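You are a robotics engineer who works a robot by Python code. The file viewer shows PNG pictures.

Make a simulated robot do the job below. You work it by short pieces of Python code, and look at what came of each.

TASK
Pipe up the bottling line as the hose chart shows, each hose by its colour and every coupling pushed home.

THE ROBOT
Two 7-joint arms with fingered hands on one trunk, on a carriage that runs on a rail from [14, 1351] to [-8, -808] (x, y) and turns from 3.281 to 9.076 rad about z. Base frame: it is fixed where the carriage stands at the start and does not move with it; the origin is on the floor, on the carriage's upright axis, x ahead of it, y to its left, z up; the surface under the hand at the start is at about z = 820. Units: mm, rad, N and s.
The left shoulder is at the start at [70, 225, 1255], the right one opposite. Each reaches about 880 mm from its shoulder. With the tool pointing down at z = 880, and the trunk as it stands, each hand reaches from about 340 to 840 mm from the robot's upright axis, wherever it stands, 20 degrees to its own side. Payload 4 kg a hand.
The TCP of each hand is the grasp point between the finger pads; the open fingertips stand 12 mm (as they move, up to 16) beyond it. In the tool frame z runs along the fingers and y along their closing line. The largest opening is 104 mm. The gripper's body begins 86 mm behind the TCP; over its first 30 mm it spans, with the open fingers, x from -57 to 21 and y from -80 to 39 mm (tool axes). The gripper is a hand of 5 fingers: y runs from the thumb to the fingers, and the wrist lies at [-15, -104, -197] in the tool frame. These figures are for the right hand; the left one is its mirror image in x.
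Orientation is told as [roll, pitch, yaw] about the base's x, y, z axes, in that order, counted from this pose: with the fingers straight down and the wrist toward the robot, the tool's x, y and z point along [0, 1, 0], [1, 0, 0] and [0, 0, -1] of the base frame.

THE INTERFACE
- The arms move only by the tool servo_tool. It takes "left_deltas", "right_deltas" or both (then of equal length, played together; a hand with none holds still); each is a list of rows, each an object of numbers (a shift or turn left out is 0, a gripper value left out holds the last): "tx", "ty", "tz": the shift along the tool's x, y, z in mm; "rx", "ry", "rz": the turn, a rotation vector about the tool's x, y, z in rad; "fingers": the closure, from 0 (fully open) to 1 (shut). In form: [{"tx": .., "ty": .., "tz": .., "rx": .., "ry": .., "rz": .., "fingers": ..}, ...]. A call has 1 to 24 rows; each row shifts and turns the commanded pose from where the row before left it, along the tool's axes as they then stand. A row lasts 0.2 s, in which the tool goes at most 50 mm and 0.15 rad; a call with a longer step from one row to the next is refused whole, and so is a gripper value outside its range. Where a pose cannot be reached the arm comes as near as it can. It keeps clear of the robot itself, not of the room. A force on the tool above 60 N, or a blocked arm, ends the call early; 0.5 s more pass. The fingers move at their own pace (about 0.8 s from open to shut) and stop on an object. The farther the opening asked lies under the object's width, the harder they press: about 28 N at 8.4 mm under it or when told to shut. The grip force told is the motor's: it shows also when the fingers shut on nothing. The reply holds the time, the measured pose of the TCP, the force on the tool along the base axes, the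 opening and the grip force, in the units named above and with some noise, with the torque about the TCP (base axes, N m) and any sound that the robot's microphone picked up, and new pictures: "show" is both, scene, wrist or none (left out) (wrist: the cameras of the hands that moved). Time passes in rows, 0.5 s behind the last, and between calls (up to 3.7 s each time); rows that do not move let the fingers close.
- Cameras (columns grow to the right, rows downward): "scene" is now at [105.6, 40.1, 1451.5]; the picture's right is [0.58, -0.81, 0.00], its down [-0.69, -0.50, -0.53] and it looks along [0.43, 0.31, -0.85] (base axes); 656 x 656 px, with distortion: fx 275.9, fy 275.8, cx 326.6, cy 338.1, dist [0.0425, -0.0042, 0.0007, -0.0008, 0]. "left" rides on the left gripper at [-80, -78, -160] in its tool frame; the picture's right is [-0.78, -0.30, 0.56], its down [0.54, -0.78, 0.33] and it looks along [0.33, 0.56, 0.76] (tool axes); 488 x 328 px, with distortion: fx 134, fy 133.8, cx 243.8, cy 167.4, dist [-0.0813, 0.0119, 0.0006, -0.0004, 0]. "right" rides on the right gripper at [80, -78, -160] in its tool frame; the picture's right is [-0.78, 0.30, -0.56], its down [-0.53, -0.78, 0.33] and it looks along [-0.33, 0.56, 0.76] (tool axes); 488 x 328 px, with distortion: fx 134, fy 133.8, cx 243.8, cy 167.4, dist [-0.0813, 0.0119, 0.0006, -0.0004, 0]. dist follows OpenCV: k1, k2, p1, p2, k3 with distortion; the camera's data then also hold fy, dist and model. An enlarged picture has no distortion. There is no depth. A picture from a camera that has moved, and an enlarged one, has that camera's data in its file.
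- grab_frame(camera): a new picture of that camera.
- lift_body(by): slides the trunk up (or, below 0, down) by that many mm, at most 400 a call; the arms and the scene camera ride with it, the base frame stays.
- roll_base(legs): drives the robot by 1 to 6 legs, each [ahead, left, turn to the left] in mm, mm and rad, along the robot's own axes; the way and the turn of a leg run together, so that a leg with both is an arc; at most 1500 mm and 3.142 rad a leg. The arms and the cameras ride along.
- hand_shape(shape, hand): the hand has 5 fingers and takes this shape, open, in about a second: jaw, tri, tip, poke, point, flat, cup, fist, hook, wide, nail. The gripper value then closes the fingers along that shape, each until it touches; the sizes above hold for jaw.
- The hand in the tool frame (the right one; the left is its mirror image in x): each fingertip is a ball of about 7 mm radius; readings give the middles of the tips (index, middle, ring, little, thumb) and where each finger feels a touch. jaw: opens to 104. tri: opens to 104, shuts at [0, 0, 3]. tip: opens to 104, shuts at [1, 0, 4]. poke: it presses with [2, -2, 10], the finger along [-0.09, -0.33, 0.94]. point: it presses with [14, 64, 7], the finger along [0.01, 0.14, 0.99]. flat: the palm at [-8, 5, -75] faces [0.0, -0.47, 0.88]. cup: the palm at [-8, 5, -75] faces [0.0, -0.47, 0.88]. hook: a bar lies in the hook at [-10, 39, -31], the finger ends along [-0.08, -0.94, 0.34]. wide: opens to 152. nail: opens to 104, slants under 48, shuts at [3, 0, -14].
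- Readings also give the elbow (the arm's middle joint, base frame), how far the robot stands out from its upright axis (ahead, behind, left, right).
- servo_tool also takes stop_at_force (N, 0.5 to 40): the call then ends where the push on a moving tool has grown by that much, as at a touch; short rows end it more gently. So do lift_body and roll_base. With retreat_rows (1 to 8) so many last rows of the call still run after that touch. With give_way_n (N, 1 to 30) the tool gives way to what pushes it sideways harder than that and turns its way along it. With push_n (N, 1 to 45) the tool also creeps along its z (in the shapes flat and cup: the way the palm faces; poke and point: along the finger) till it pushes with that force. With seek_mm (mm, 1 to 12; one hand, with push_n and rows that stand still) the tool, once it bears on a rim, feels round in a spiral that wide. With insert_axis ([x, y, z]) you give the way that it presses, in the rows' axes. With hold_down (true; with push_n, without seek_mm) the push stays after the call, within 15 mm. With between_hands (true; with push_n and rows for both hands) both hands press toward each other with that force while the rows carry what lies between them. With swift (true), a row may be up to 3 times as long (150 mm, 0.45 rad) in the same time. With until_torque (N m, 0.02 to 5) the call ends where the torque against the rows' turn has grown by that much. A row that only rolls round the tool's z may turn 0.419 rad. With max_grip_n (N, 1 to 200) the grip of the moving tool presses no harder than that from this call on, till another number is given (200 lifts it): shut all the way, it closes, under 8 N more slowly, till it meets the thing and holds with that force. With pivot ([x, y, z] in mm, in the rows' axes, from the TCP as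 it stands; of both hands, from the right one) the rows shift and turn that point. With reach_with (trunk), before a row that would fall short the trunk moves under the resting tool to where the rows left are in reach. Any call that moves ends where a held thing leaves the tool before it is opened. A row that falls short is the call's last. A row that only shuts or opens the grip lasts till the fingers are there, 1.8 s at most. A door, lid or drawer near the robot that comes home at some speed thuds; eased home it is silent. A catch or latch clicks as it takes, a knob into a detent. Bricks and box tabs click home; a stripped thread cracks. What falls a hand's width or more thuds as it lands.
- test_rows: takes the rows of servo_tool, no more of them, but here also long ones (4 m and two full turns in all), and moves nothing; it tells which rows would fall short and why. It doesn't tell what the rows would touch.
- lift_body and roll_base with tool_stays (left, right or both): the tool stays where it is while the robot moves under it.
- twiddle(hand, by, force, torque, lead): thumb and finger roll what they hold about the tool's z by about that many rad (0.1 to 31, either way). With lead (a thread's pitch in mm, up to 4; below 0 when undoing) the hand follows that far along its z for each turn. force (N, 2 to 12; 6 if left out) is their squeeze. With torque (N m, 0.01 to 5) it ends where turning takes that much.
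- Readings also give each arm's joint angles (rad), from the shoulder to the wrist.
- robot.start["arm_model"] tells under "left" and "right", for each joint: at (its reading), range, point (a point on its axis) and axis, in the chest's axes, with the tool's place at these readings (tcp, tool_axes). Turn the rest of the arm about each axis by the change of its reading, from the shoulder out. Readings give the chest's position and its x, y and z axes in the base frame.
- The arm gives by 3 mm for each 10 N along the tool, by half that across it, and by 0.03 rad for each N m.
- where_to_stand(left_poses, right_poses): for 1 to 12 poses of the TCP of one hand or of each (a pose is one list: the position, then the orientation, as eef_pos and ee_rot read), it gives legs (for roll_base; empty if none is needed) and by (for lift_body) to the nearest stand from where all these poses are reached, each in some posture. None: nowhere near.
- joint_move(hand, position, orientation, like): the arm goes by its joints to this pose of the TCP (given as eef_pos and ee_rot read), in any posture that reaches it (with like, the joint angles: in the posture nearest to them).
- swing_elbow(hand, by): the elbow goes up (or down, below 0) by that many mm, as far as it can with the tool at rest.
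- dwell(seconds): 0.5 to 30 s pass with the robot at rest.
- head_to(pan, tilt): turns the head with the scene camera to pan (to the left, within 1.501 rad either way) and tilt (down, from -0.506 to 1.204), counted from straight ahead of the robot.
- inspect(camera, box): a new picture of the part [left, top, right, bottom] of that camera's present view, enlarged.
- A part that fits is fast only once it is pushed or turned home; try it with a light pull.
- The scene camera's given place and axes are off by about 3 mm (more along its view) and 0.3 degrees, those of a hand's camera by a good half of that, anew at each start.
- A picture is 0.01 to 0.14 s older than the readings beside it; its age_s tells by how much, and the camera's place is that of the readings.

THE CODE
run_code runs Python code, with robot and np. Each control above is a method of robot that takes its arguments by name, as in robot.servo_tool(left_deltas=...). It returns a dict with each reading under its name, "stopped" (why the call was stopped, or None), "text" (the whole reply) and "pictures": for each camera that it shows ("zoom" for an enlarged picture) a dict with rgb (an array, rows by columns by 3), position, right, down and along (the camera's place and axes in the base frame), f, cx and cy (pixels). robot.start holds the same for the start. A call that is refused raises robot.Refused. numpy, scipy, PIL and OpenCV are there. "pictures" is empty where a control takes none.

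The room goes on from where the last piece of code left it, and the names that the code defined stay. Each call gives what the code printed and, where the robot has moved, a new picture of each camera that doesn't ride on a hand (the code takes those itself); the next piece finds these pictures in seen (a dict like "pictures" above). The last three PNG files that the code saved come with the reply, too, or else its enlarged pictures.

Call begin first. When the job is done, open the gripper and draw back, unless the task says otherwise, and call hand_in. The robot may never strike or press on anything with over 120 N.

Request:
begin()

```text
The code runs in /workdir/runs/start0.
time_s: 0.0
left_eef_pos: [391.1, 501.8, 1168.1]
left_ee_rot: [-0.002, -0.001, -0.001]
left_contact_force: [0.2, -0.4, 0.6]
left_moment: [-0.02, 0.0, -0.01]
left_gripper_width: 103.8
left_gripper_force: 0.0
left_shape: jaw
left_fingertips: [[-6.4, 58.4, 2.6], [10.5, 59.2, 4.4], [28.1, 59.9, -0.4], [42.2, 57.1, -18.9], [-0.3, -58.9, 1.9]]
left_joint angles: [-0.363, 1.222, 1.023, 2.04, 1.401, -1.641, 0.166]
left_elbow: [44.1, 549.2, 1158.2]
right_eef_pos: [445.5, 70.7, 1143.1]
right_ee_rot: [0.0, 0.001, 0.0]
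right_contact_force: [-0.2, 0.3, -0.7]
right_moment: [-0.04, -0.01, -0.01]
right_gripper_width: 103.7
right_gripper_force: 0.0
right_shape: jaw
right_fingertips: [[6.3, 58.2, 2.7], [-11.1, 59.4, 4.3], [-28.0, 58.6, 0.4], [-42.7, 56.4, -19.3], [0.7, -59.4, 2.5]]
right_joint angles: [1.794, 0.161, -1.496, 1.965, -1.958, 1.73, -1.382]
right_elbow: [402.6, -258.0, 1330.2]
trunk travel left (down, up): [-750.0, 190.0]
robot x, y, heading: [-0.9, 0.6, -0.002]
stands out: [522.0, 228.0, 1573.0, 1030.0]
chest position: [0.6, 0.7, 1255.1]
chest axes: [[1.0, 0.0, 0.0], [0.0, 1.0, 0.0], [0.0, 0.0, 1.0]]
head pan, tilt: [0.623, 1.018]
at 0 s; pictures: scene
```

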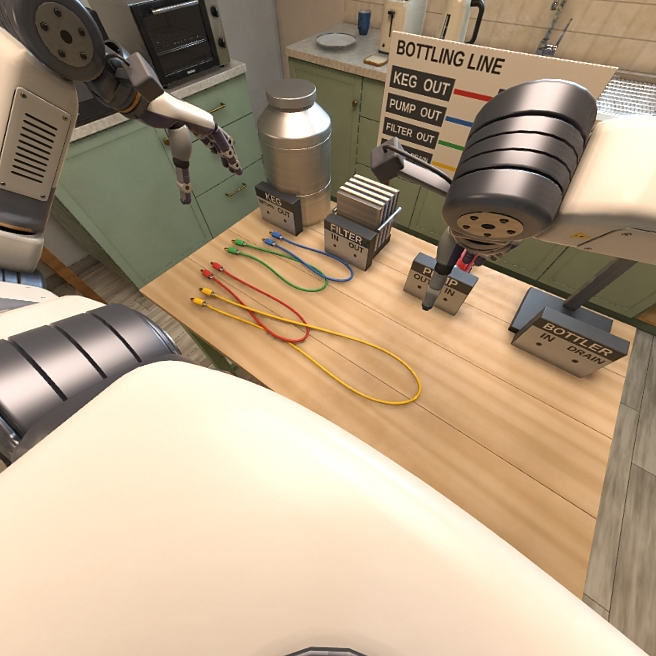

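```python
import numpy as np, cv2, json
from PIL import Image
print(robot.start.keys())
print({k:(v if k!='rgb' else None) for k,v in robot.start['pictures']['scene'].items()})
print(robot.start['arm_model'])
def save(p,name):
    Image.fromarray(p['rgb'] if isinstance(p,dict) else p).save(name)
r=robot.inspect(camera='scene',box=[170,160,430,420]); save(r['pictures']['zoom'],'a.png')
print(r['text'])
r=robot.grab_frame(camera='left'); save(r['pictures']['left'],'b.png')
r=robot.grab_frame(camera='right'); save(r['pictures']['right'],'c.png')
print(r['text'])
```

```text
dict_keys(['stopped', 'text', 'time_s', 'left_eef_pos', 'left_ee_rot', 'left_contact_force', 'left_moment', 'left_gripper_width', 'left_gripper_force', 'left_shape', 'left_fingertips', 'left_joint angles', 'left_elbow', 'right_eef_pos', 'right_ee_rot', 'right_contact_force', 'right_moment', 'right_gripper_width', 'right_gripper_force', 'right_shape', 'right_fingertips', 'right_joint angles', 'right_elbow', 'trunk travel left (down, up)', 'robot x, y, heading', 'stands out', 'chest position', 'chest axes', 'head pan, tilt', 'pictures', 'arm_model'])
{'position': array([ 105.6,   40.1, 1451.5]), 'right': array([ 0.5839, -0.8118,  0.    ]), 'down': array([-0.6909, -0.4969, -0.5251]), 'along': array([ 0.4263,  0.3066, -0.851 ]), 'f': 275.9, 'cx': 326.6, 'cy': 338.1, 'fy': 275.8, 'dist': array([ 0.0425, -0.0042,  0.0007, -0.0008,  0.    ]), 'model': 'radial', 'age_s': 0.053, 'rgb': None}
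{'left': {'at': [-0.3625, 1.2226, 1.02259, 2.04012, 1.40167, -1.64148, 0.16581], 'range': [[-1.15192, 2.96706], [-0.40143, 2.56563], [-2.56563, 2.56563], [0.03491, 2.51327], [-2.86234, 2.86234], [-2.00713, 2.00713], [-3.00197, 3.00197]], 'point': [[70.0, 155.0, 0.0], [70.0, 225.0, 0.0], [57.6, 320.9, -32.5], [44.3, 550.4, -97.2], [125.2, 552.9, -31.3], [286.9, 516.9, 109.8], [320.0, 516.8, 65.8]], 'axis': [[0.0, -1.0, 0.0], [0.935, 0.0, -0.3547], [0.121, -0.94, 0.319], [0.6242, -0.1778, -0.7607], [-0.7431, 0.1655, -0.6484], [-0.1326, -0.9861, -0.0997], [-0.6018, 0.0002, 0.7986]], 'slides': [False, False, False, False, False, False, False], 'tcp': [391.3, 501.8, -87.5], 'tool_axes': [[0.0008, 1.0, 0.0003], [1.0, -0.0008, 0.0], [0.0, 0.0003, -1.0]]}, 'right': {'at': [1.79402, 0.16005, -1.49662, 1.96576, -1.95756, 1.72927, -1.38282], 'range': [[-1.15192, 2.96706], [-0.40143, 2.56563], [-2.56563, 2.56563], [0.03491, 2.51327], [-2.86234, 2.86234], [-2.00713, 2.00713], [-3.00197, 3.00197]], 'point': [[70.0, -155.0, 0.0], [70.0, -225.0, 0.0], [168.2, -241.3, 22.3], [400.1, -259.5, 76.5], [394.1, -155.5, 82.9], [341.3, 55.6, 86.2], [374.4, 55.6, 42.2]], 'axis': [[0.0, -1.0, 0.0], [0.2215, 0.0, -0.9752], [0.9627, -0.1593, 0.2186], [-0.2324, -0.0732, 0.9699], [-0.2425, 0.97, 0.0151], [-0.7847, -0.187, -0.591], [0.6016, 0.0001, -0.7988]], 'slides': [False, False, False, False, False, False, False], 'tcp': [445.7, 70.6, -111.1], 'tool_axes': [[-0.0001, 1.0, 0.0], [1.0, 0.0001, -0.0003], [-0.0003, 0.0, -1.0]]}}
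2.55 times; it has an f, cx and cy of its own
taken
at 0 s; pictures: a.png, b.png, c.png
```

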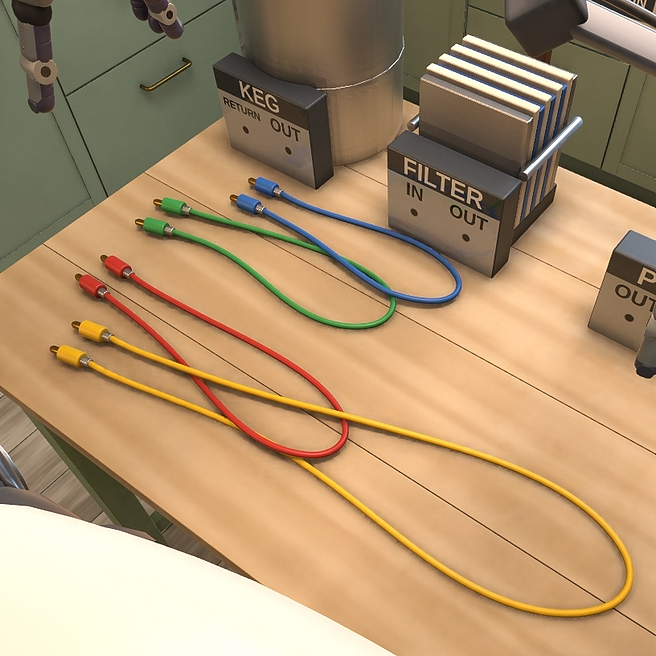

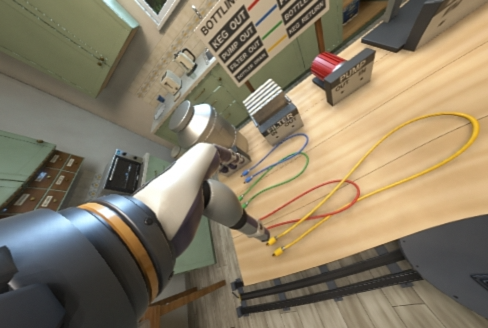

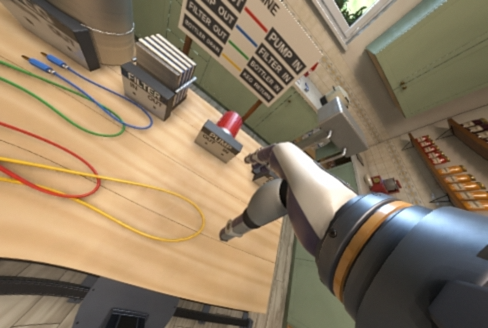

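```python
from scipy.spatial.transform import Rotation as Rot
R0=np.array([[0,1,0],[1,0,0],[0,0,-1.]]).T
def rpy2R(r): return Rot.from_euler('xyz',r).as_matrix()@R0
def R2rpy(R): return Rot.from_matrix(R@R0.T).as_euler('xyz')
S={}
def upd(r):
    for k,v in r.items():
        if k not in('pictures','text'): S[k]=v
    return r
upd(robot.start)
def pose(h): return np.array(S[h+'_eef_pos'],float), rpy2R(S[h+'_ee_rot'])
def ray(p,u,v):
    K=np.array([[p['f'],0,p['cx']],[0,p.get('fy',p['f']),p['cy']],[0,0,1.]])
    d=p.get('dist',None)
    if d is None: x,y=(u-p['cx'])/K[0,0],(v-p['cy'])/K[1,1]
    else:
        x,y=cv2.undistortPointsIter(np.array([[[u,v]]],float),K,np.array(d,float),None,None,(cv2.TERM_CRITERIA_COUNT|cv2.TERM_CRITERIA_EPS,100,1e-10))[0,0]
    dr=x*np.array(p['right'])+y*np.array(p['down'])+np.array(p['along'])
    return np.array(p['position'],float),dr/np.linalg.norm(dr)
def onz(p,u,v,z):
    o,d=ray(p,u,v); return o+d*(z-o[2])/d[2]
def onplane(p,u,v,P0,n):
    o,d=ray(p,u,v); return o+d*np.dot(np.array(P0)-o,n)/np.dot(d,n)
def proj(p,X):
    X=np.atleast_2d(np.array(X,float))-np.array(p['position'])
    M=np.array([p['right'],p['down'],p['along']],float)
    c=X@np.linalg.inv(M)
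    x,y=c[:,0]/c[:,2],c[:,1]/c[:,2]
    d=p.get('dist',None)
    if d is not None:
        k1,k2,p1,p2,k3=d; r2=x*x+y*y; g=1+k1*r2+k2*r2*r2+k3*r2**3
        x,y=x*g+2*p1*x*y+p2*(r2+2*x*x), y*g+p1*(r2+2*y*y)+2*p2*x*y
    return np.stack([p['f']*x+p['cx'],p.get('fy',p['f'])*y+p['cy']],1)
def tri(obs):
    A=np.zeros((3,3));b=np.zeros(3);L=[]
    for p,u,v in obs:
        o,d=ray(p,u,v); M=np.eye(3)-np.outer(d,d); A+=M;b+=M@o;L.append((o,M))
    X=np.linalg.solve(A,b)
    return X,[round(float(np.linalg.norm(M@(X-o))),1) for o,M in L]
def zoom(cam,box,name=None):
    p=robot.inspect(camera=cam,box=[int(b) for b in box])['pictures']['zoom']
    if name: save(p,name)
    return p
def grab(cam,name=None):
    p=robot.grab_frame(camera=cam)['pictures'][cam]
    if name: save(p,name)
    return p
np.set_printoptions(precision=1,suppress=True)
zoom('right',[170,0,330,110],'a.png')
zoom('left',[180,0,340,110],'b.png')
p=robot.start['pictures']['scene']
for n,uv in dict(y1=(198,300),y2=(206,292),r1=(207,273),r2=(217,266),g1=(232,250),g2=(238,243),b1=(269,242),b2=(276,235),yloop=(415,395),corner=(141,290)).items():
    print(n,onz(p,*uv,828))
for n,uv in dict(keg=(296,234),filt=(366,269),pump=(452,315),bot=(588,378)).items(): print(n,onz(p,*uv,820))
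```

```text
y1 [306.9 639.6 828. ]
y2 [340.7 644.3 828. ]
r1 [394.5 700.2 828. ]
r2 [433.2 698.2 828. ]
g1 [512.5 713.7 828. ]
g2 [548.3 722.3 828. ]
b1 [612.9 642.8 828. ]
b2 [653.6 647.3 828. ]
yloop [411.8   5.  828. ]
corner [236.4 799.6 828. ]
keg [705.6 602.6 820. ]
filt [704.  316.6 820. ]
pump [690.1  25.8 820. ]
bot [ 697.4 -307.2  820. ]
at 0 s; pictures: a.png, b.png
```

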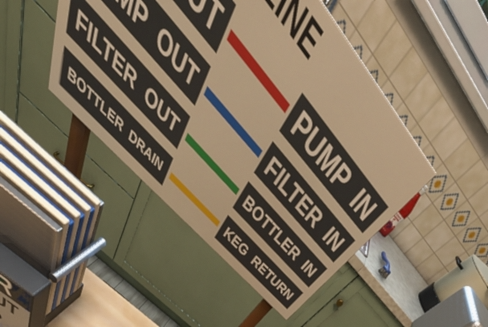

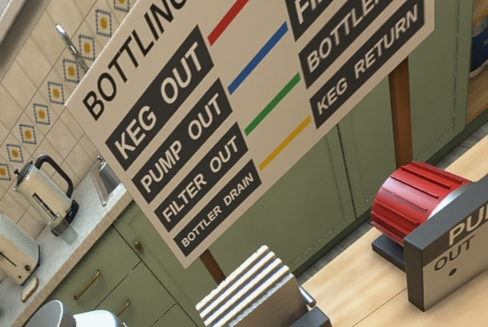

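```python
Z={}
Z['A_keg']=zoom('scene',[215,170,325,280],'a.png')
Z['A_plugs']=zoom('scene',[175,225,285,335],'b.png')
Z['A_filt']=zoom('scene',[300,200,410,310],'c.png')
Z['A_pump']=zoom('scene',[385,230,495,340])
Z['A_bot']=zoom('scene',[505,280,635,410])
print({k:v for k,v in Z['A_keg'].items() if k!='rgb'})
```

```text
{'position': array([ 105.6,   40.1, 1451.5]), 'right': array([ 0.6, -0.8,  0. ]), 'down': array([-0.7, -0.5, -0.5]), 'along': array([ 0.4,  0.3, -0.9]), 'f': 1659.7, 'cx': 665.0, 'cy': 1000.2, 'age_s': 0.053}
at 0 s; pictures: a.png, b.png, c.png
```

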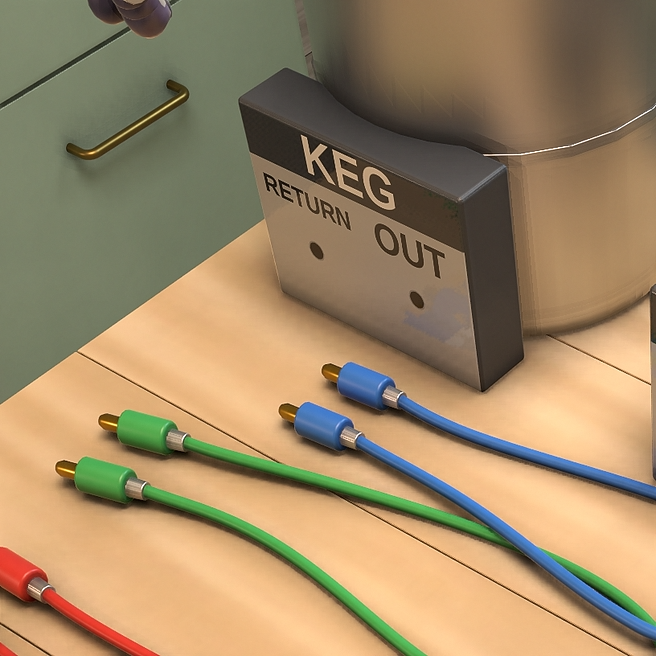

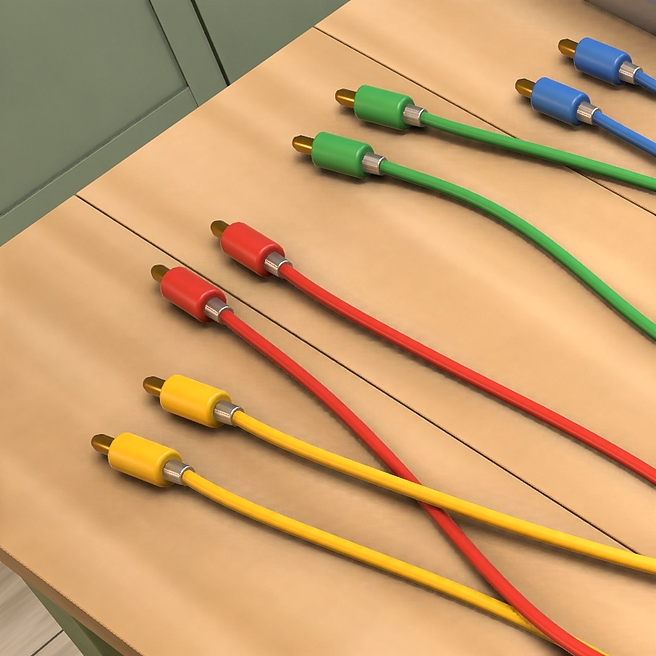

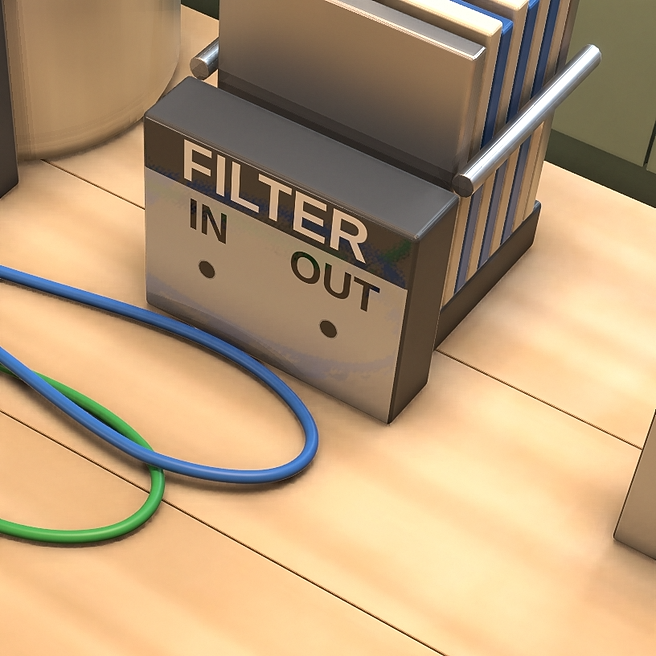

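```python
AM=robot.start['arm_model']
def fk(h,q,allpts=False):
    m=AM[h]; R=np.eye(3); t=np.zeros(3); pts=[];axs=[]
    for i in range(7):
        a=np.array(m['axis'][i]);a=a/np.linalg.norm(a); p=np.array(m['point'][i])
        pts.append(R@p+t); axs.append(R@a)
        Ri=Rot.from_rotvec(a*(q[i]-m['at'][i])).as_matrix()
        t=R@(p-Ri@p)+t; R=R@Ri
    P=R@np.array(m['tcp'])+t; RR=R@np.array(m['tool_axes']).T
    if allpts: return P,RR,np.array(pts),np.array(axs)
    return P,RR
for sh in ['tri','tip','jaw']:
    r=upd(robot.hand_shape(shape=sh,hand='right'))
    print(sh,r['right_fingertips'],r['right_gripper_width'])
    for f in [0.6,0.8]:
        r=upd(robot.servo_tool(right_deltas=[{'fingers':f},{},{}]))
        print('  ',f,r['right_fingertips'],r['right_gripper_width'])
    zoom('right',[170,90,350,270],f'{sh}.png')
print(r['text'])
```

```text
tri [[9.2, 58.0, 3.6], [-8.3, 58.8, 4.7], [-25.2, -6.7, -53.4], [-37.1, -9.5, -55.2], [0.7, -59.4, 2.5]] 102.0
   0.6 [[8.9, 27.0, 3.6], [-9.2, 28.3, 4.2], [-24.6, -6.7, -55.2], [-37.3, -9.4, -61.7], [-0.2, -28.3, 3.0]] 40.9
   0.8 [[9.3, 17.6, 4.3], [-8.9, 17.0, 3.6], [-25.1, -6.9, -55.6], [-37.3, -9.4, -61.7], [1.0, -19.0, 3.2]] 21.3
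tip [[1.0, 57.8, 2.6], [-9.0, -5.0, -43.6], [-25.1, -6.9, -55.6], [-37.3, -9.4, -61.7], [0.7, -58.5, 1.7]] 99.0
   0.6 [[-0.8, 28.2, 4.2], [-8.5, -3.1, -46.4], [-24.9, -7.9, -55.3], [-36.5, -8.1, -61.5], [0.0, -28.2, 3.1]] 41.8
   0.8 [[-0.7, 15.8, 4.0], [-8.5, -3.1, -46.4], [-24.9, -7.9, -55.3], [-36.5, -8.1, -61.5], [-1.3, -17.2, 2.9]] 20.4
jaw [[6.5, 58.3, 3.2], [-11.2, 52.5, 3.7], [-28.2, 52.9, 1.1], [-42.2, 44.5, -13.6], [-0.1, -57.6, 1.9]] 91.9
   0.6 [[5.4, 26.7, 3.7], [-11.3, 27.4, 4.2], [-26.9, 28.1, -0.2], [-43.0, 29.8, -12.2], [0.2, -27.5, 2.9]] 42.1
   0.8 [[6.0, 16.2, 4.4], [-11.2, 17.7, 4.1], [-26.8, 18.1, 0.0], [-42.9, 19.2, -11.3], [-0.3, -17.0, 3.0]] 22.0
time_s: 13.1
left_eef_pos: [391.0, 501.8, 1168.1]
left_ee_rot: [-0.002, -0.001, -0.001]
left_contact_force: [-1.0, 0.4, 0.4]
left_mean force: [-0.01, 0.35, 0.16]
left_moment: [0.0, 0.02, -0.01]
left_gripper_width: 103.8
left_gripper_force: 0.1
left_shape: jaw
left_fingertips: [[-6.4, 58.4, 2.6], [10.5, 59.2, 4.4], [28.1, 59.9, -0.4], [42.2, 57.1, -18.9], [-0.3, -58.9, 1.9]]
left_joint angles: [-0.363, 1.222, 1.023, 2.04, 1.401, -1.641, 0.166]
left_elbow: [44.1, 549.2, 1158.2]
right_eef_pos: [445.5, 70.7, 1143.1]
right_ee_rot: [0.0, 0.001, 0.0]
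right_contact_force: [0.2, 0.5, -1.0]
right_mean force: [0.01, 0.05, -0.01]
right_moment: [-0.01, -0.01, -0.02]
right_gripper_width: 22.0
right_gripper_force: 0.1
right_shape: jaw
right_fingertips: [[6.0, 16.2, 4.4], [-11.2, 17.7, 4.1], [-26.8, 18.1, 0.0], [-42.9, 19.2, -11.3], [-0.3, -17.0, 3.0]]
right_joint angles: [1.794, 0.161, -1.497, 1.965, -1.958, 1.73, -1.382]
right_elbow: [402.0, -260.9, 1330.0]
right joints allow a turn about the tool's z of: [5.585, -1.222]
trunk travel left (down, up): [-750.0, 190.0]
robot x, y, heading: [-0.9, 0.6, -0.002]
stands out: [502.0, 228.0, 1573.0, 1030.0]
chest position: [0.6, 0.7, 1255.1]
chest axes: [[1.0, 0.0, 0.0], [0.0, 1.0, 0.0], [0.0, 0.0, 1.0]]
head pan, tilt: [0.623, 1.018]
at 13 s; pictures: scene, tri.png, tip.png, jaw.png
```

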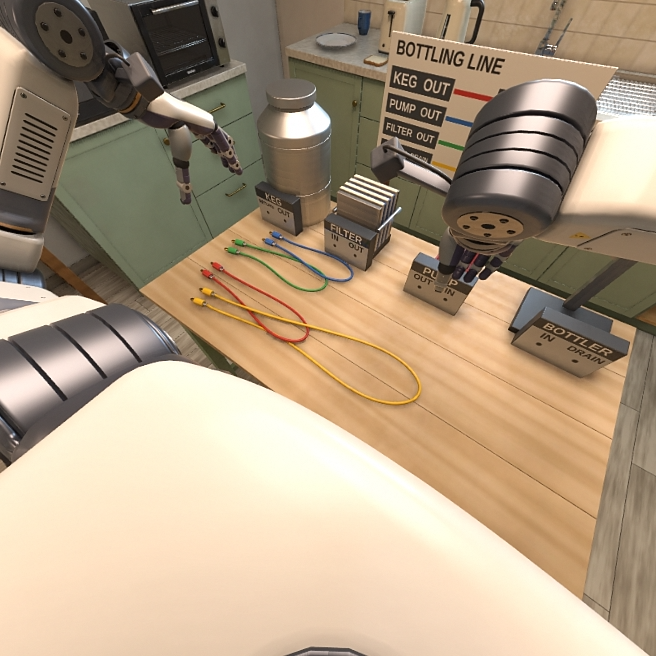

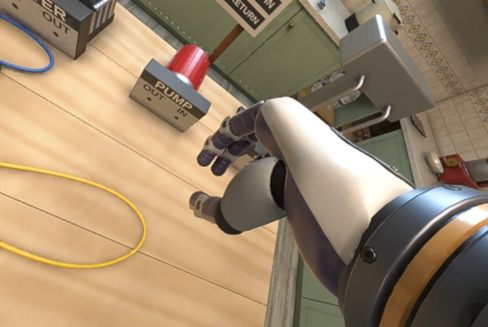

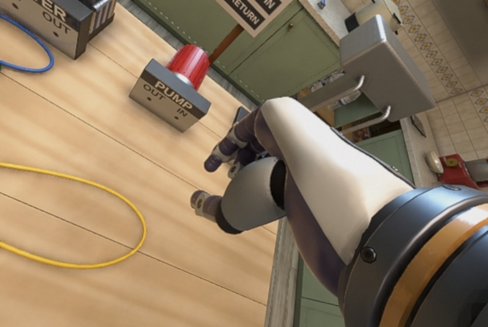

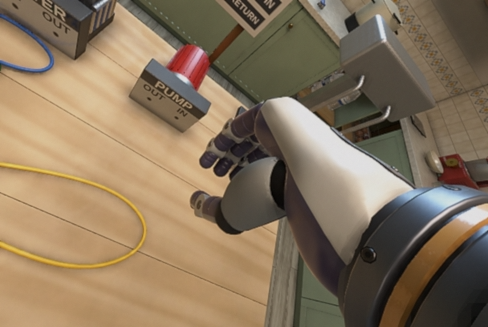

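```python
import time
def rows_for(h,wps,step=40,rstep=0.12,start=None,minn=1):
    P,R=start if start is not None else pose(h)
    rows=[]
    for (P1,R1) in wps:
        P1=P if P1 is None else np.array(P1,float); R1=R if R1 is None else R1
        rv=Rot.from_matrix(R.T@R1).as_rotvec()
        n=int(max(minn,np.ceil(np.linalg.norm(P1-P)/step),np.ceil(np.linalg.norm(rv)/rstep)))
        for i in range(n):
            Ri=R@Rot.from_rotvec(rv*i/n).as_matrix()
            t=Ri.T@(P1-P)/n
            rows.append(dict(tx=float(t[0]),ty=float(t[1]),tz=float(t[2]),rx=float(rv[0]/n),ry=float(rv[1]/n),rz=float(rv[2]/n)))
        P,R=P1,R1
    return rows
def brief(r,h):
    P,R=pose(h)
    print(h,'pos',P,'rpy',[round(x,3) for x in S[h+'_ee_rot']],'F',S[h+'_contact_force'],'w',S[h+'_gripper_width'],'g',S[h+'_gripper_force'],'stop:',r.get('stopped'))
    for l in r['text'].split('\n'):
        k=l.split(':')[0]
        if any(w in l.lower() for w in ['sound','click','thud','short','touch','heard','slid','sank','felt']) and (('left_' not in k and 'right_' not in k) or k.startswith(h)): print('   ',l)
def path(h,wps,step=40,rstep=0.12,quiet=False,**kw):
    rows=rows_for(h,wps,step,rstep)
    for i in range(0,len(rows),24):
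        r=upd(robot.servo_tool(**{h+'_deltas':rows[i:i+24]},**kw))
        if r['stopped']: break
    if not quiet or r['stopped']: brief(r,h)
    return r
def move(h,P=None,R=None,**kw): return path(h,[(P,R)],**kw)
def grip(h,f,n=2,**kw):
    r=upd(robot.servo_tool(**{h+'_deltas':[{'fingers':float(f)}]+[{}]*n},**kw)); brief(r,h); return r
def test(h,wps):
    r=robot.test_rows(**{h+'_deltas':rows_for(h,wps,step=4000,rstep=1.0)}); print(r['text']); return r
upd(robot.hand_shape(shape='tri',hand='right'))
test('right',[([380,-420,1170],R0)])
move('right',[380,-420,1170],R0)
print(S['right_joint angles'],S['right_elbow'])
r=upd(robot.head_to(pan=0,tilt=0.85)); p=r['pictures']['scene']
def zoomat(cam,p,X,half=55,name=None):
    u,v=proj(p,X)[0]
    H,W=p['rgb'].shape[:2]
    hx=half; hy=half*H/W
    u=min(max(u,hx),W-hx); v=min(max(v,hy),H-hy)
    return zoom(cam,[round(u-hx),round(v-hy),round(u+hx),round(v+hy)],name)
Z['B']=p
Z['B_pump']=zoomat('scene',p,[700,90,870],name='a.png')
Z['B_bot']=zoomat('scene',p,[700,-240,870],name='b.png')
Z['B_filt']=zoomat('scene',p,[700,380,870],name='c.png')
Z['B_keg']=zoomat('scene',p,[700,680,870])
```

```text
every row is in reach
right fingertips at the last pose, as now bent (base frame): [[438.0, -411.0, 1168.0], [438.0, -429.0, 1167.0], [372.0, -445.0, 1224.0], [371.0, -456.0, 1227.0], [321.0, -420.0, 1169.0]]
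right pos [ 382.7 -421.9 1171.3] rpy [0.0, 0.001, 0.0] F [0.6, 0.1, -0.2] w 103.4 g 0.0 stop: None
[1.792, 1.81, -1.326, 2.262, -1.602, 1.377, -2.676] [7.1, -561.8, 1245.0]
at 19 s; pictures: scene, a.png, b.png, c.png
```

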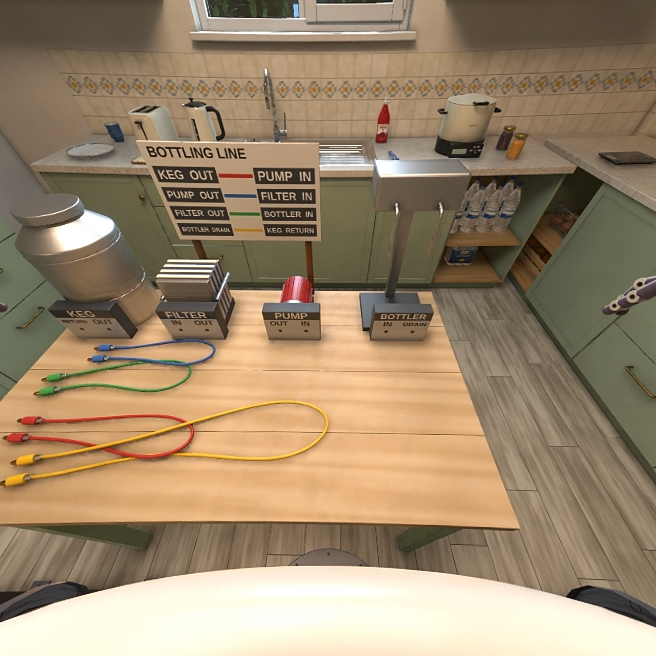

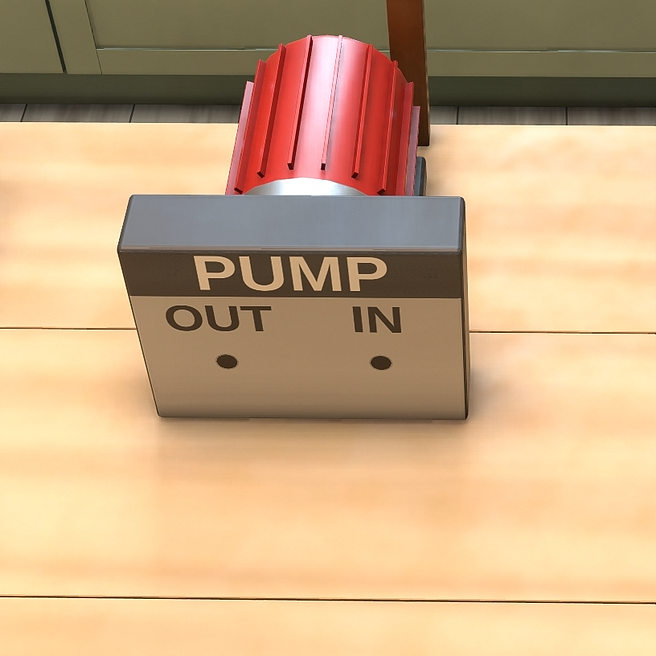

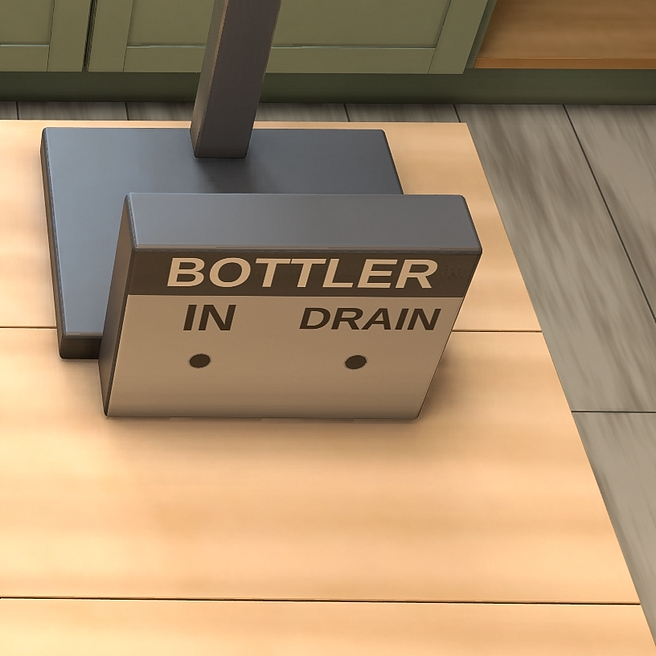

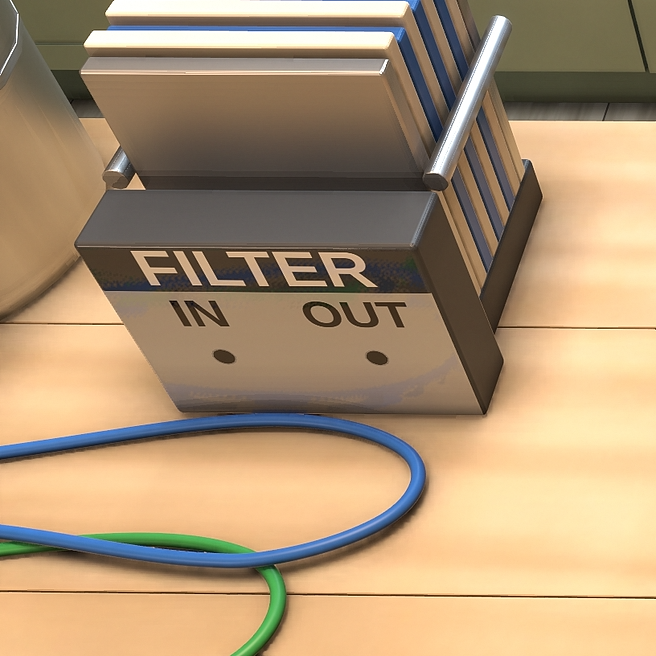

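```python
p0=robot.start['pictures']['scene']
print(onz(p0,70,143,900),onz(p0,245,70,900))
print(onz(p,518,528,820),onz(p,5,522,820),onz(p,417,293,820))
r=upd(robot.roll_base(legs=[[0,500,0]])); print(r['text'])
p=r['pictures']['scene']; Z['C']=p
Z['C_keg']=zoomat('scene',p,[700,680,870],name='a.png')
Z['C_filt']=zoomat('scene',p,[700,380,870],name='b.png')
Z['C_pump']=zoomat('scene',p,[700,90,870],name='c.png')
Z['C_bot']=zoomat('scene',p,[700,-240,870])
```

```text
[ 523.4 1556.6  900. ] [1505.3 1587.   900. ]
[ 216.4 -361.7  820. ] [231.9 605.1 820. ] [ 911.2 -324.4  820. ]
time_s: 22.1
left_eef_pos: [400.2, 999.5, 1167.5]
left_ee_rot: [0.0, -0.002, -0.011]
left_contact_force: [0.2, 1.0, -1.4]
left_moment: [-0.02, 0.0, -0.01]
left_gripper_width: 103.8
left_gripper_force: 0.0
left_shape: jaw
left_fingertips: [[-6.4, 58.4, 2.6], [10.5, 59.2, 4.4], [28.1, 59.9, -0.4], [42.2, 57.1, -18.9], [-0.3, -58.9, 1.9]]
left_joint angles: [-0.361, 1.227, 1.025, 2.039, 1.405, -1.644, 0.168]
left_elbow: [55.2, 1051.8, 1157.5]
right_eef_pos: [382.1, 77.3, 1171.2]
right_ee_rot: [-0.001, 0.0, -0.008]
right_contact_force: [0.2, 0.2, 0.3]
right_moment: [-0.03, -0.01, 0.0]
right_gripper_width: 103.4
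right_gripper_force: 0.0
right_shape: tri
right_fingertips: [[8.1, 59.7, 3.3], [-9.3, 59.7, 3.6], [-24.9, -7.3, -55.2], [-36.8, -7.9, -61.3], [-0.3, -60.6, 2.4]]
right_joint angles: [1.792, 1.813, -1.325, 2.264, -1.602, 1.379, -2.674]
right_elbow: [7.7, -57.1, 1246.1]
trunk travel left (down, up): [-748.0, 192.0]
robot x, y, heading: [7.2, 498.0, -0.011]
stands out: [467.0, 228.0, 1070.0, 1530.0]
chest position: [4.6, 502.7, 1252.4]
chest axes: [[1.0, -0.0094, 0.0], [0.0094, 1.0, -0.0008], [0.0, 0.0008, 1.0]]
head pan, tilt: [0.002, 0.848]
at 22 s; pictures: scene, a.png, b.png, c.png
```

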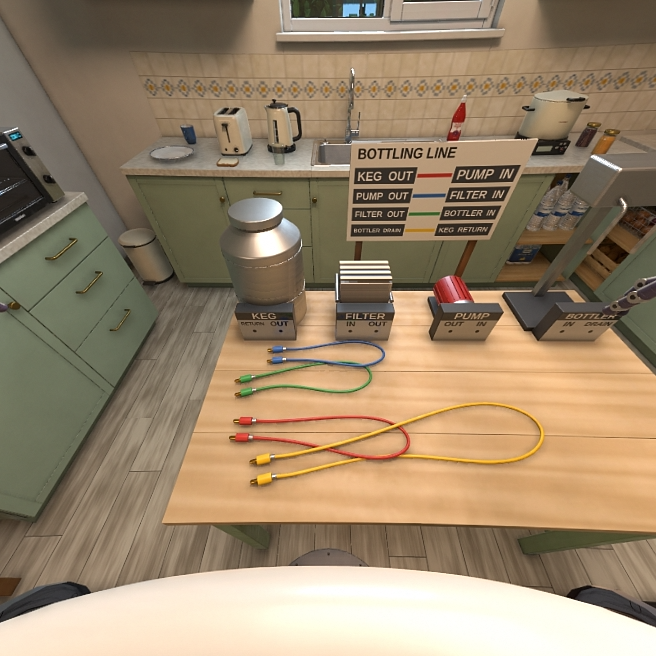

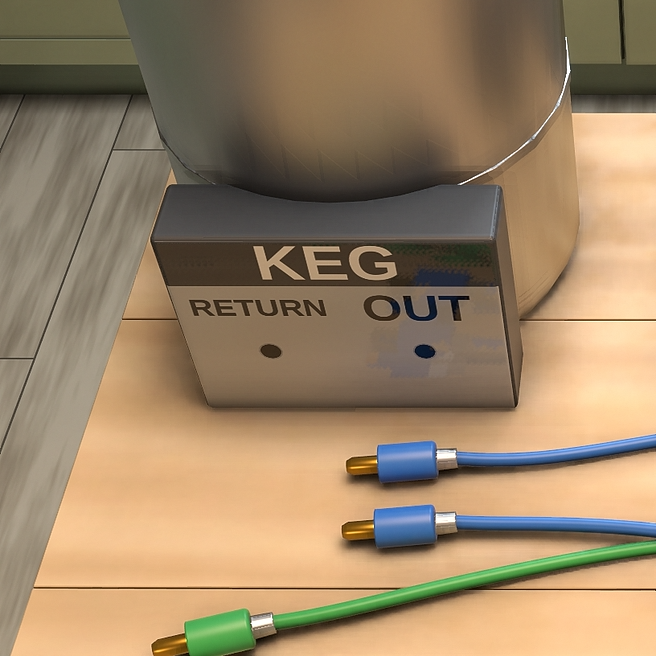

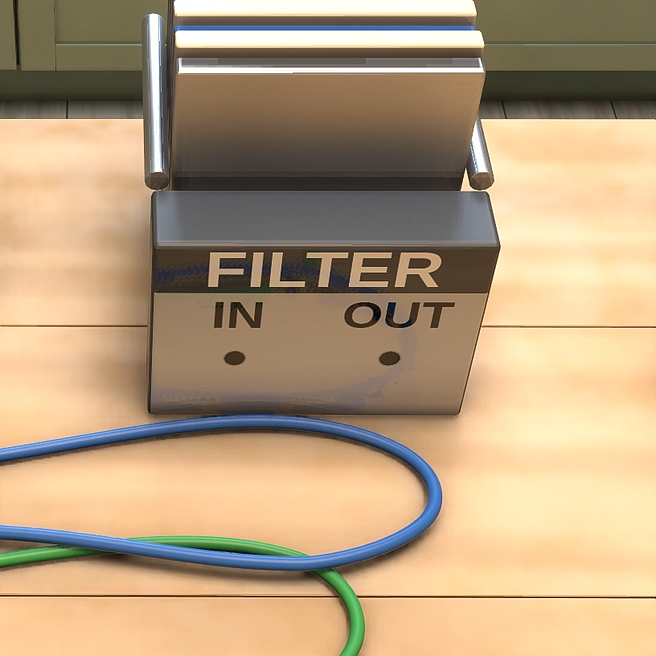

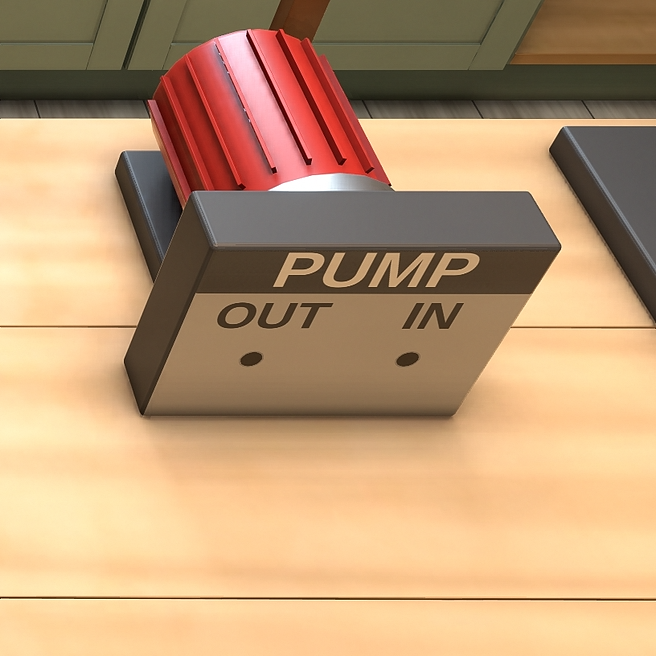

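```python
def darkblob(p,u,v,r=16):
    g=p['rgb'].astype(float).mean(2); u=int(round(u));v=int(round(v))
    w=g[v-r:v+r+1,u-r:u+r+1]
    bg=np.median(np.r_[w[0],w[-1],w[:,0],w[:,-1]]); fg=np.median(w[r-3:r+4,r-3:r+4])
    m=(w<(bg+fg)/2).astype(np.uint8)
    n,lab,st,c=cv2.connectedComponentsWithStats(m); k=lab[r,r]
    return c[k][0]+u-r,c[k][1]+v-r,st[k,2],st[k,3]
obs={'KEG_RET':[('A_keg',317,251),('C_keg',270,351)],'KEG_OUT':[('A_keg',418,299),('C_keg',425,351)],
'FIL_IN':[('A_filt',207,269),('B_filt',224,357),('C_filt',234,358)],'FIL_OUT':[('A_filt',328,329),('B_filt',377,358),('C_filt',389,358)],
'PUMP_OUT':[('B_pump',227,362),('C_pump',251,359)],'PUMP_IN':[('B_pump',380,363),('C_pump',407,359)]}
PORT={}
for k,o in obs.items():
    oo=[(Z[n],)+darkblob(Z[n],u,v)[:2] for n,u,v in o]
    X,e=tri(oo); PORT[k]=X; print(k,X,e,darkblob(Z[o[-1][0]],*o[-1][1:])[2:])
for k,uv in dict(BOT_IN=(199,361),BOT_DR=(355,362)).items():
    print(k,onz(Z['B_bot'],*darkblob(Z['B_bot'],*uv)[:2],PORT['PUMP_IN'][2]))
print('pump corners',tri([(Z['B_pump'],158,417),(Z['C_pump'],143,415)]),tri([(Z['B_pump'],467,419),(Z['C_pump'],453,415)]),tri([(Z['B_pump'],118,250),(Z['C_pump'],212,249)]),tri([(Z['B_pump'],466,252),(Z['C_pump'],560,248)]))
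print('filter corner',tri([(Z['B_filt'],485,414),(Z['C_filt'],460,414)]),'stack top',tri([(Z['B_filt'],387,70),(Z['C_filt'],483,70)]))
print('b2 tip',tri([(Z['A_keg'],322,369),(Z['C_keg'],346,466)]),'b1 tip',tri([(Z['A_keg'],279,409),(Z['C_keg'],341,531)]))
Z['C_b']=zoomat('scene',p,[600,650,830],name='a.png')
Z['C_ry']=zoomat('scene',p,[375,650,830],name='b.png')
save(Z['C_bot'],'c.png')
```

```text
KEG_RET [690.3 708.  866.4] [1.7, 1.7] (np.int32(22), np.int32(14))
KEG_OUT [689.1 631.8 866.8] [1.7, 1.7] (np.int32(21), np.int32(15))
FIL_IN [686.1 427.4 867. ] [2.3, 1.4, 1.0] (np.int32(21), np.int32(14))
FIL_OUT [684.5 351.2 867.9] [2.2, 1.3, 1.0] (np.int32(21), np.int32(15))
PUMP_OUT [680.1 137.1 868.8] [0.1, 0.1] (np.int32(22), np.int32(14))
PUMP_IN [678.7  61.2 869.6] [0.1, 0.1] (np.int32(23), np.int32(15))
BOT_IN [ 676.3 -172.2  869.6]
BOT_DR [ 675.6 -248.3  869.6]
pump corners (array([680.9, 177.6, 826.1]), [0.1, 0.1]) (array([680. ,  19.6, 825.9]), [0.1, 0.1]) (array([682.6, 178.2, 940.6]), [0.2, 0.2]) (array([682.5,  18.2, 940. ]), [0.0, 0.0])
filter corner (array([684.3, 309.1, 824.2]), [0.1, 0.1]) stack top (array([739.6, 319.4, 998.9]), [0.2, 0.2])
b2 tip (array([644.1, 670. , 832.3]), [1.4, 1.4]) b1 tip (array([604.9, 667.2, 831.6]), [1.3, 1.3])
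at 22 s; pictures: a.png, b.png, c.png
```

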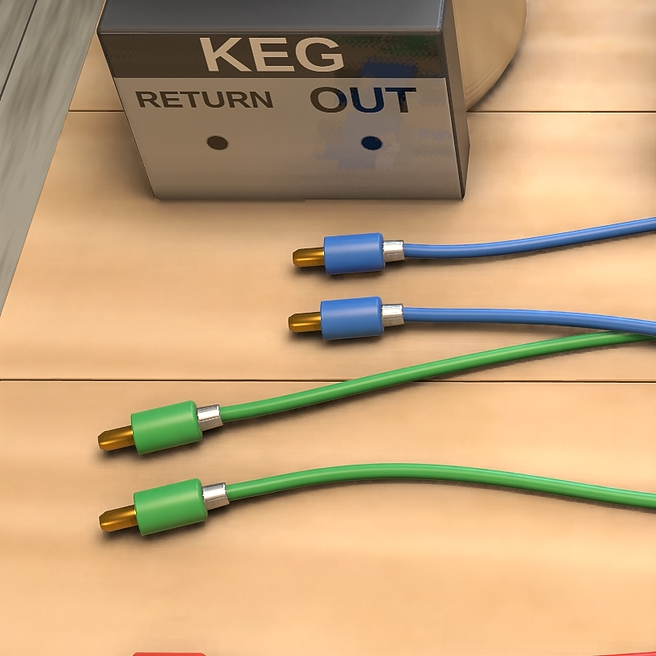

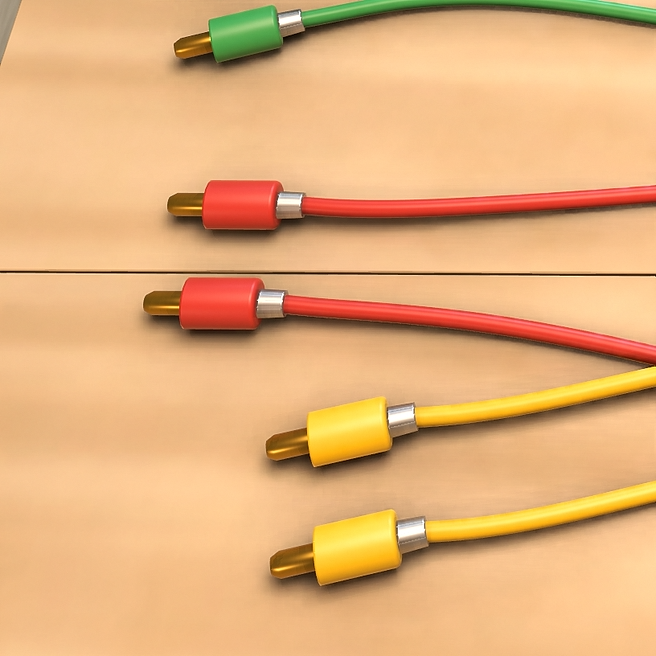

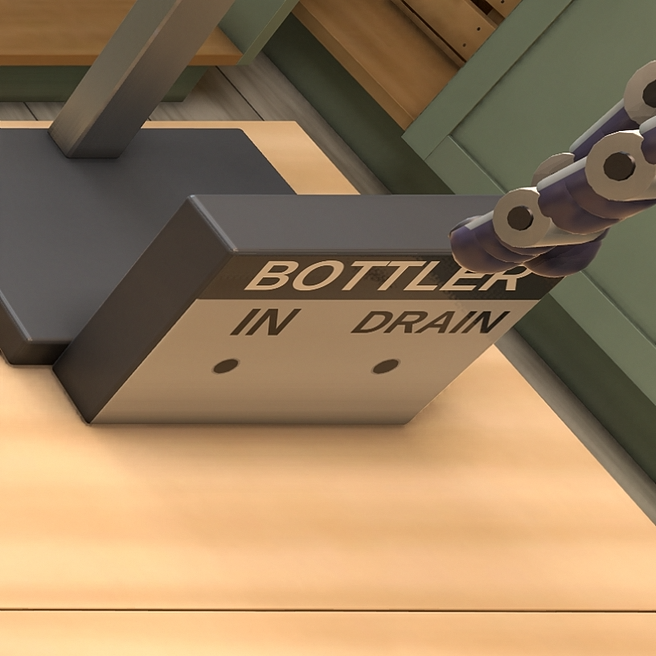

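```python
def Rgrasp(yaw_d,tilt,roll=0):
    # yaw_d: heading of plug axis (deg, 0=+x); tilt: fingers lean forward along plug; roll: wrist leans to thumb side
    a,t,ro=np.radians([yaw_d,tilt,roll])
    d=np.array([np.cos(a),np.sin(a),0]); Zv=np.array([0,0,1.])
    z=-np.cos(t)*Zv+np.sin(t)*d; x=np.cos(t)*d+np.sin(t)*Zv; y=np.cross(z,x)
    R=np.stack([x,y,z],1)
    return Rot.from_rotvec(-d*ro).as_matrix()@R
print(np.round(Rgrasp(90,0),2)); print(np.round(Rgrasp(90,0,10),2).tolist())
test('right',[([480,330,1150],Rgrasp(-10,-20))])
move('right',[480,330,1150],Rgrasp(-10,-20))
grip('right',0.72)
print(S['right_joint angles'],S['right_elbow'],S['right_fingertips'])
p=grab('scene'); P,R=pose('right')
Z['hand1']=zoomat('scene',p,P+R@[0,-30,-90],half=110,name='a.png'); HP1=(P,R)
```

```text
[[ 0.  1.  0.]
 [ 1. -0.  0.]
 [ 0.  0. -1.]]
[[0.0, 0.98, 0.17], [1.0, -0.0, -0.0], [0.0, 0.17, -0.98]]
every row is in reach
right fingertips at the last pose, as now bent (base frame): [[476.0, 270.0, 1145.0], [460.0, 273.0, 1149.0], [477.0, 338.0, 1210.0], [468.0, 339.0, 1220.0], [490.0, 388.0, 1148.0]]
right pos [ 480.8  329.5 1151.6] rpy [-0.352, -0.005, -1.749] F [-0.7, -0.1, 0.0] w 103.4 g 0.0 stop: None
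right pos [ 480.7  329.1 1151.5] rpy [-0.354, -0.004, -1.747] F [0.4, -0.2, -0.4] w 30.9 g 0.1 stop: None
[2.135, 0.323, -2.131, 1.511, -1.012, 2.018, -0.572] [352.4, 181.6, 1419.5] [[8.0, 21.1, 3.7], [-8.7, 21.5, 3.4], [-24.7, -7.4, -54.6], [-35.9, -7.9, -61.9], [-0.3, -22.5, 3.6]]
at 28 s; pictures: scene, a.png
```

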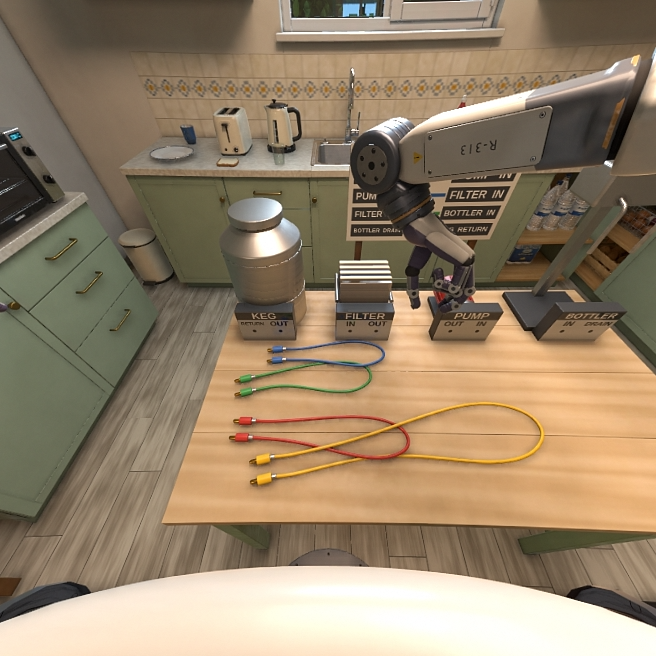

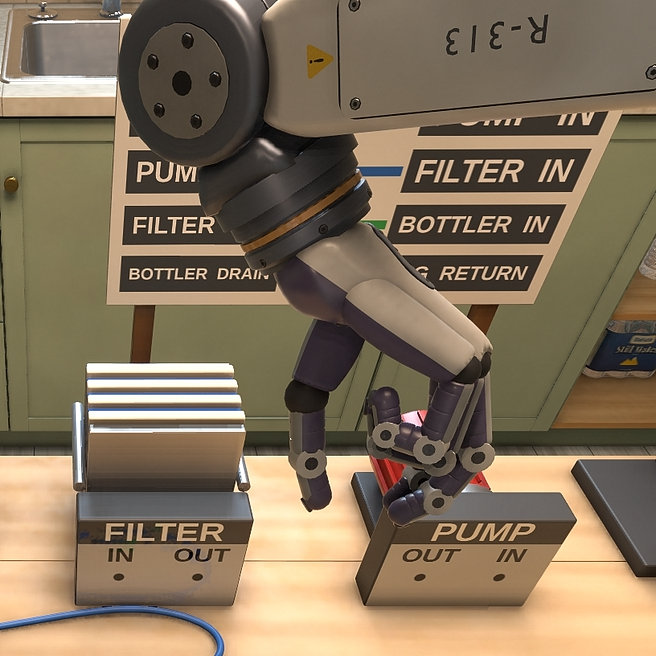

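```python
P,R=HP1; p=Z['hand1']
def intool(p,u,v,x,P,R): return R.T@(onplane(p,u,v,P+R@[x,0,0],R[:,0])-P)
for n,(u,v,x) in dict(pip=(478,457,-17),pip_out=(494,457,-12),dip=(437,500,-17),dip_out=(447,513,-12),tip_bot=(402,526,-9),tip_in=(386,506,-9),mcp=(493,360,-9),th_ip=(311,464,-8),th_out=(290,464,0),th_bot=(318,511,0),th_in=(332,497,0),th_mcp=(285,396,0)).items():
    print(n,intool(p,u,v,x,P,R))
# now view from the side for the camera housing
test('right',[([480,250,1100],Rgrasp(50,20))])
move('right',[480,250,1100],Rgrasp(50,20))
print(S['right_joint angles'],S['right_elbow'])
p=grab('scene'); P,R=pose('right')
Z['hand2']=zoomat('scene',p,P+R@[30,-30,-90],half=110,name='a.png'); HP2=(P,R)
print(proj(Z['hand2'],[P+R@[80,-78,-160],P]))
```

```text
pip [-17.   52.2 -33.9]
pip_out [-12.   61.6 -33.3]
dip [-17.   38.7  -8.9]
dip_out [-12.   47.3  -0.5]
tip_bot [-9.  27.4 10.8]
tip_in [-9.  16.5  0.3]
mcp [ -9.   48.  -80.6]
th_ip [ -8.  -27.  -18.4]
th_out [  0.  -36.6 -14.6]
th_bot [  0.  -16.4  10.8]
th_in [  0.  -10.6   1.7]
th_mcp [  0.  -46.2 -51.4]
every row is in reach
right fingertips at the last pose, as now bent (base frame): [[501.0, 243.0, 1097.0], [491.0, 231.0, 1092.0], [447.0, 222.0, 1141.0], [438.0, 213.0, 1144.0], [462.0, 266.0, 1095.0]]
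right pos [ 477.6  250.1 1098.5] rpy [0.356, -0.006, -0.695] F [-0.4, 0.6, 1.0] w 30.3 g 0.1 stop: None
[2.215, 1.136, -2.178, 2.41, -2.15, 1.333, -0.993] [203.8, -26.6, 1337.3]
[[324.6 203.8]
 [283.5 420.7]]
at 30 s; pictures: scene, a.png
```

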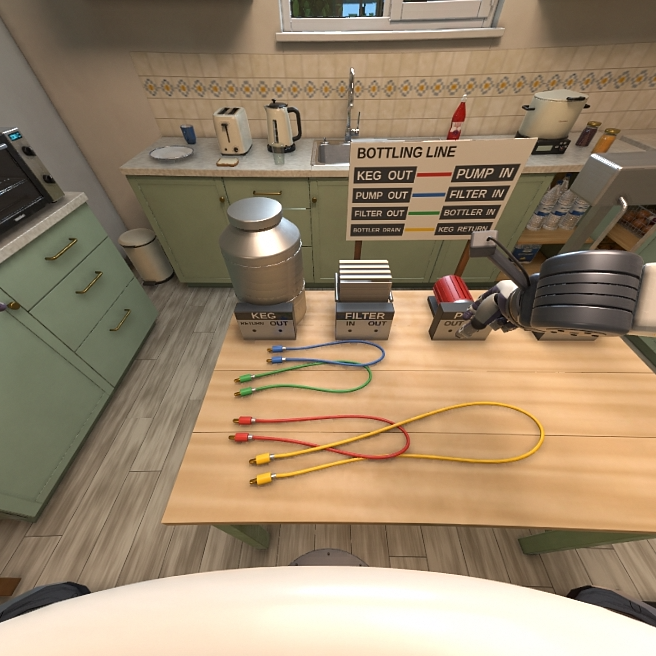

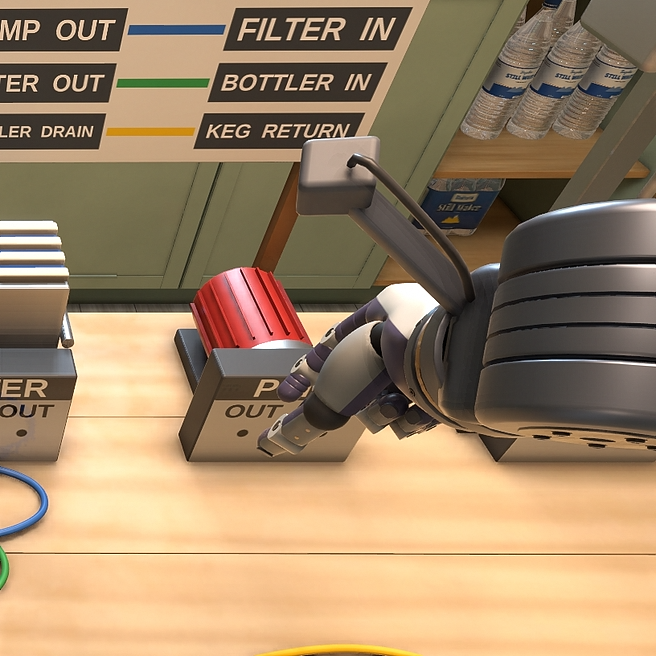

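```python
pc=Z['C_b']
for uv in [(405,250),(450,249),(500,244),(550,235),(600,226),(650,220)]: print(onz(pc,*uv,825))
print('b1 leg',[onz(pc,*uv,826) for uv in [(405,314),(500,315),(600,324)]])
wp=[([540,450,1050],Rgrasp(80,5,8)),([610,545,960],Rgrasp(90,0,8))]
test('right',wp); path('right',wp)
print(S['right_joint angles'],S['right_elbow'])
p=grab('right','a.png'); Z['h1']=p
Z['h1_keg']=zoomat('right',p,[670,660,850],half=60,name='b.png')
Z['h1_fil']=zoomat('right',p,[686,400,867],half=42)
Z['h1_hose']=zoomat('right',p,[640,560,825],half=60,name='c.png')
```

```text
[652.8 616.6 825. ]
[653.2 594.2 825. ]
[656.3 569.5 825. ]
[661.9 544.8 825. ]
[667.6 519.8 825. ]
[671.4 494.6 825. ]
b1 leg [array([612.3, 612.9, 826. ]), array([611.4, 567.2, 826. ]), array([605.6, 519.1, 826. ])]
every row is in reach
right fingertips at the last pose, as now bent (base frame): [[633.0, 553.0, 959.0], [634.0, 536.0, 959.0], [598.0, 520.0, 1014.0], [596.0, 509.0, 1020.0], [590.0, 545.0, 954.0]]
right pos [610.5 542.2 960.8] rpy [0.001, -0.139, -0.007] F [-0.5, -1.1, 0.6] w 30.3 g 0.0 stop: None
[1.719, 0.099, -2.094, 1.585, -2.302, 1.107, -1.3] [412.1, 256.0, 1292.5]
at 33 s; pictures: scene, a.png, b.png, c.png
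```

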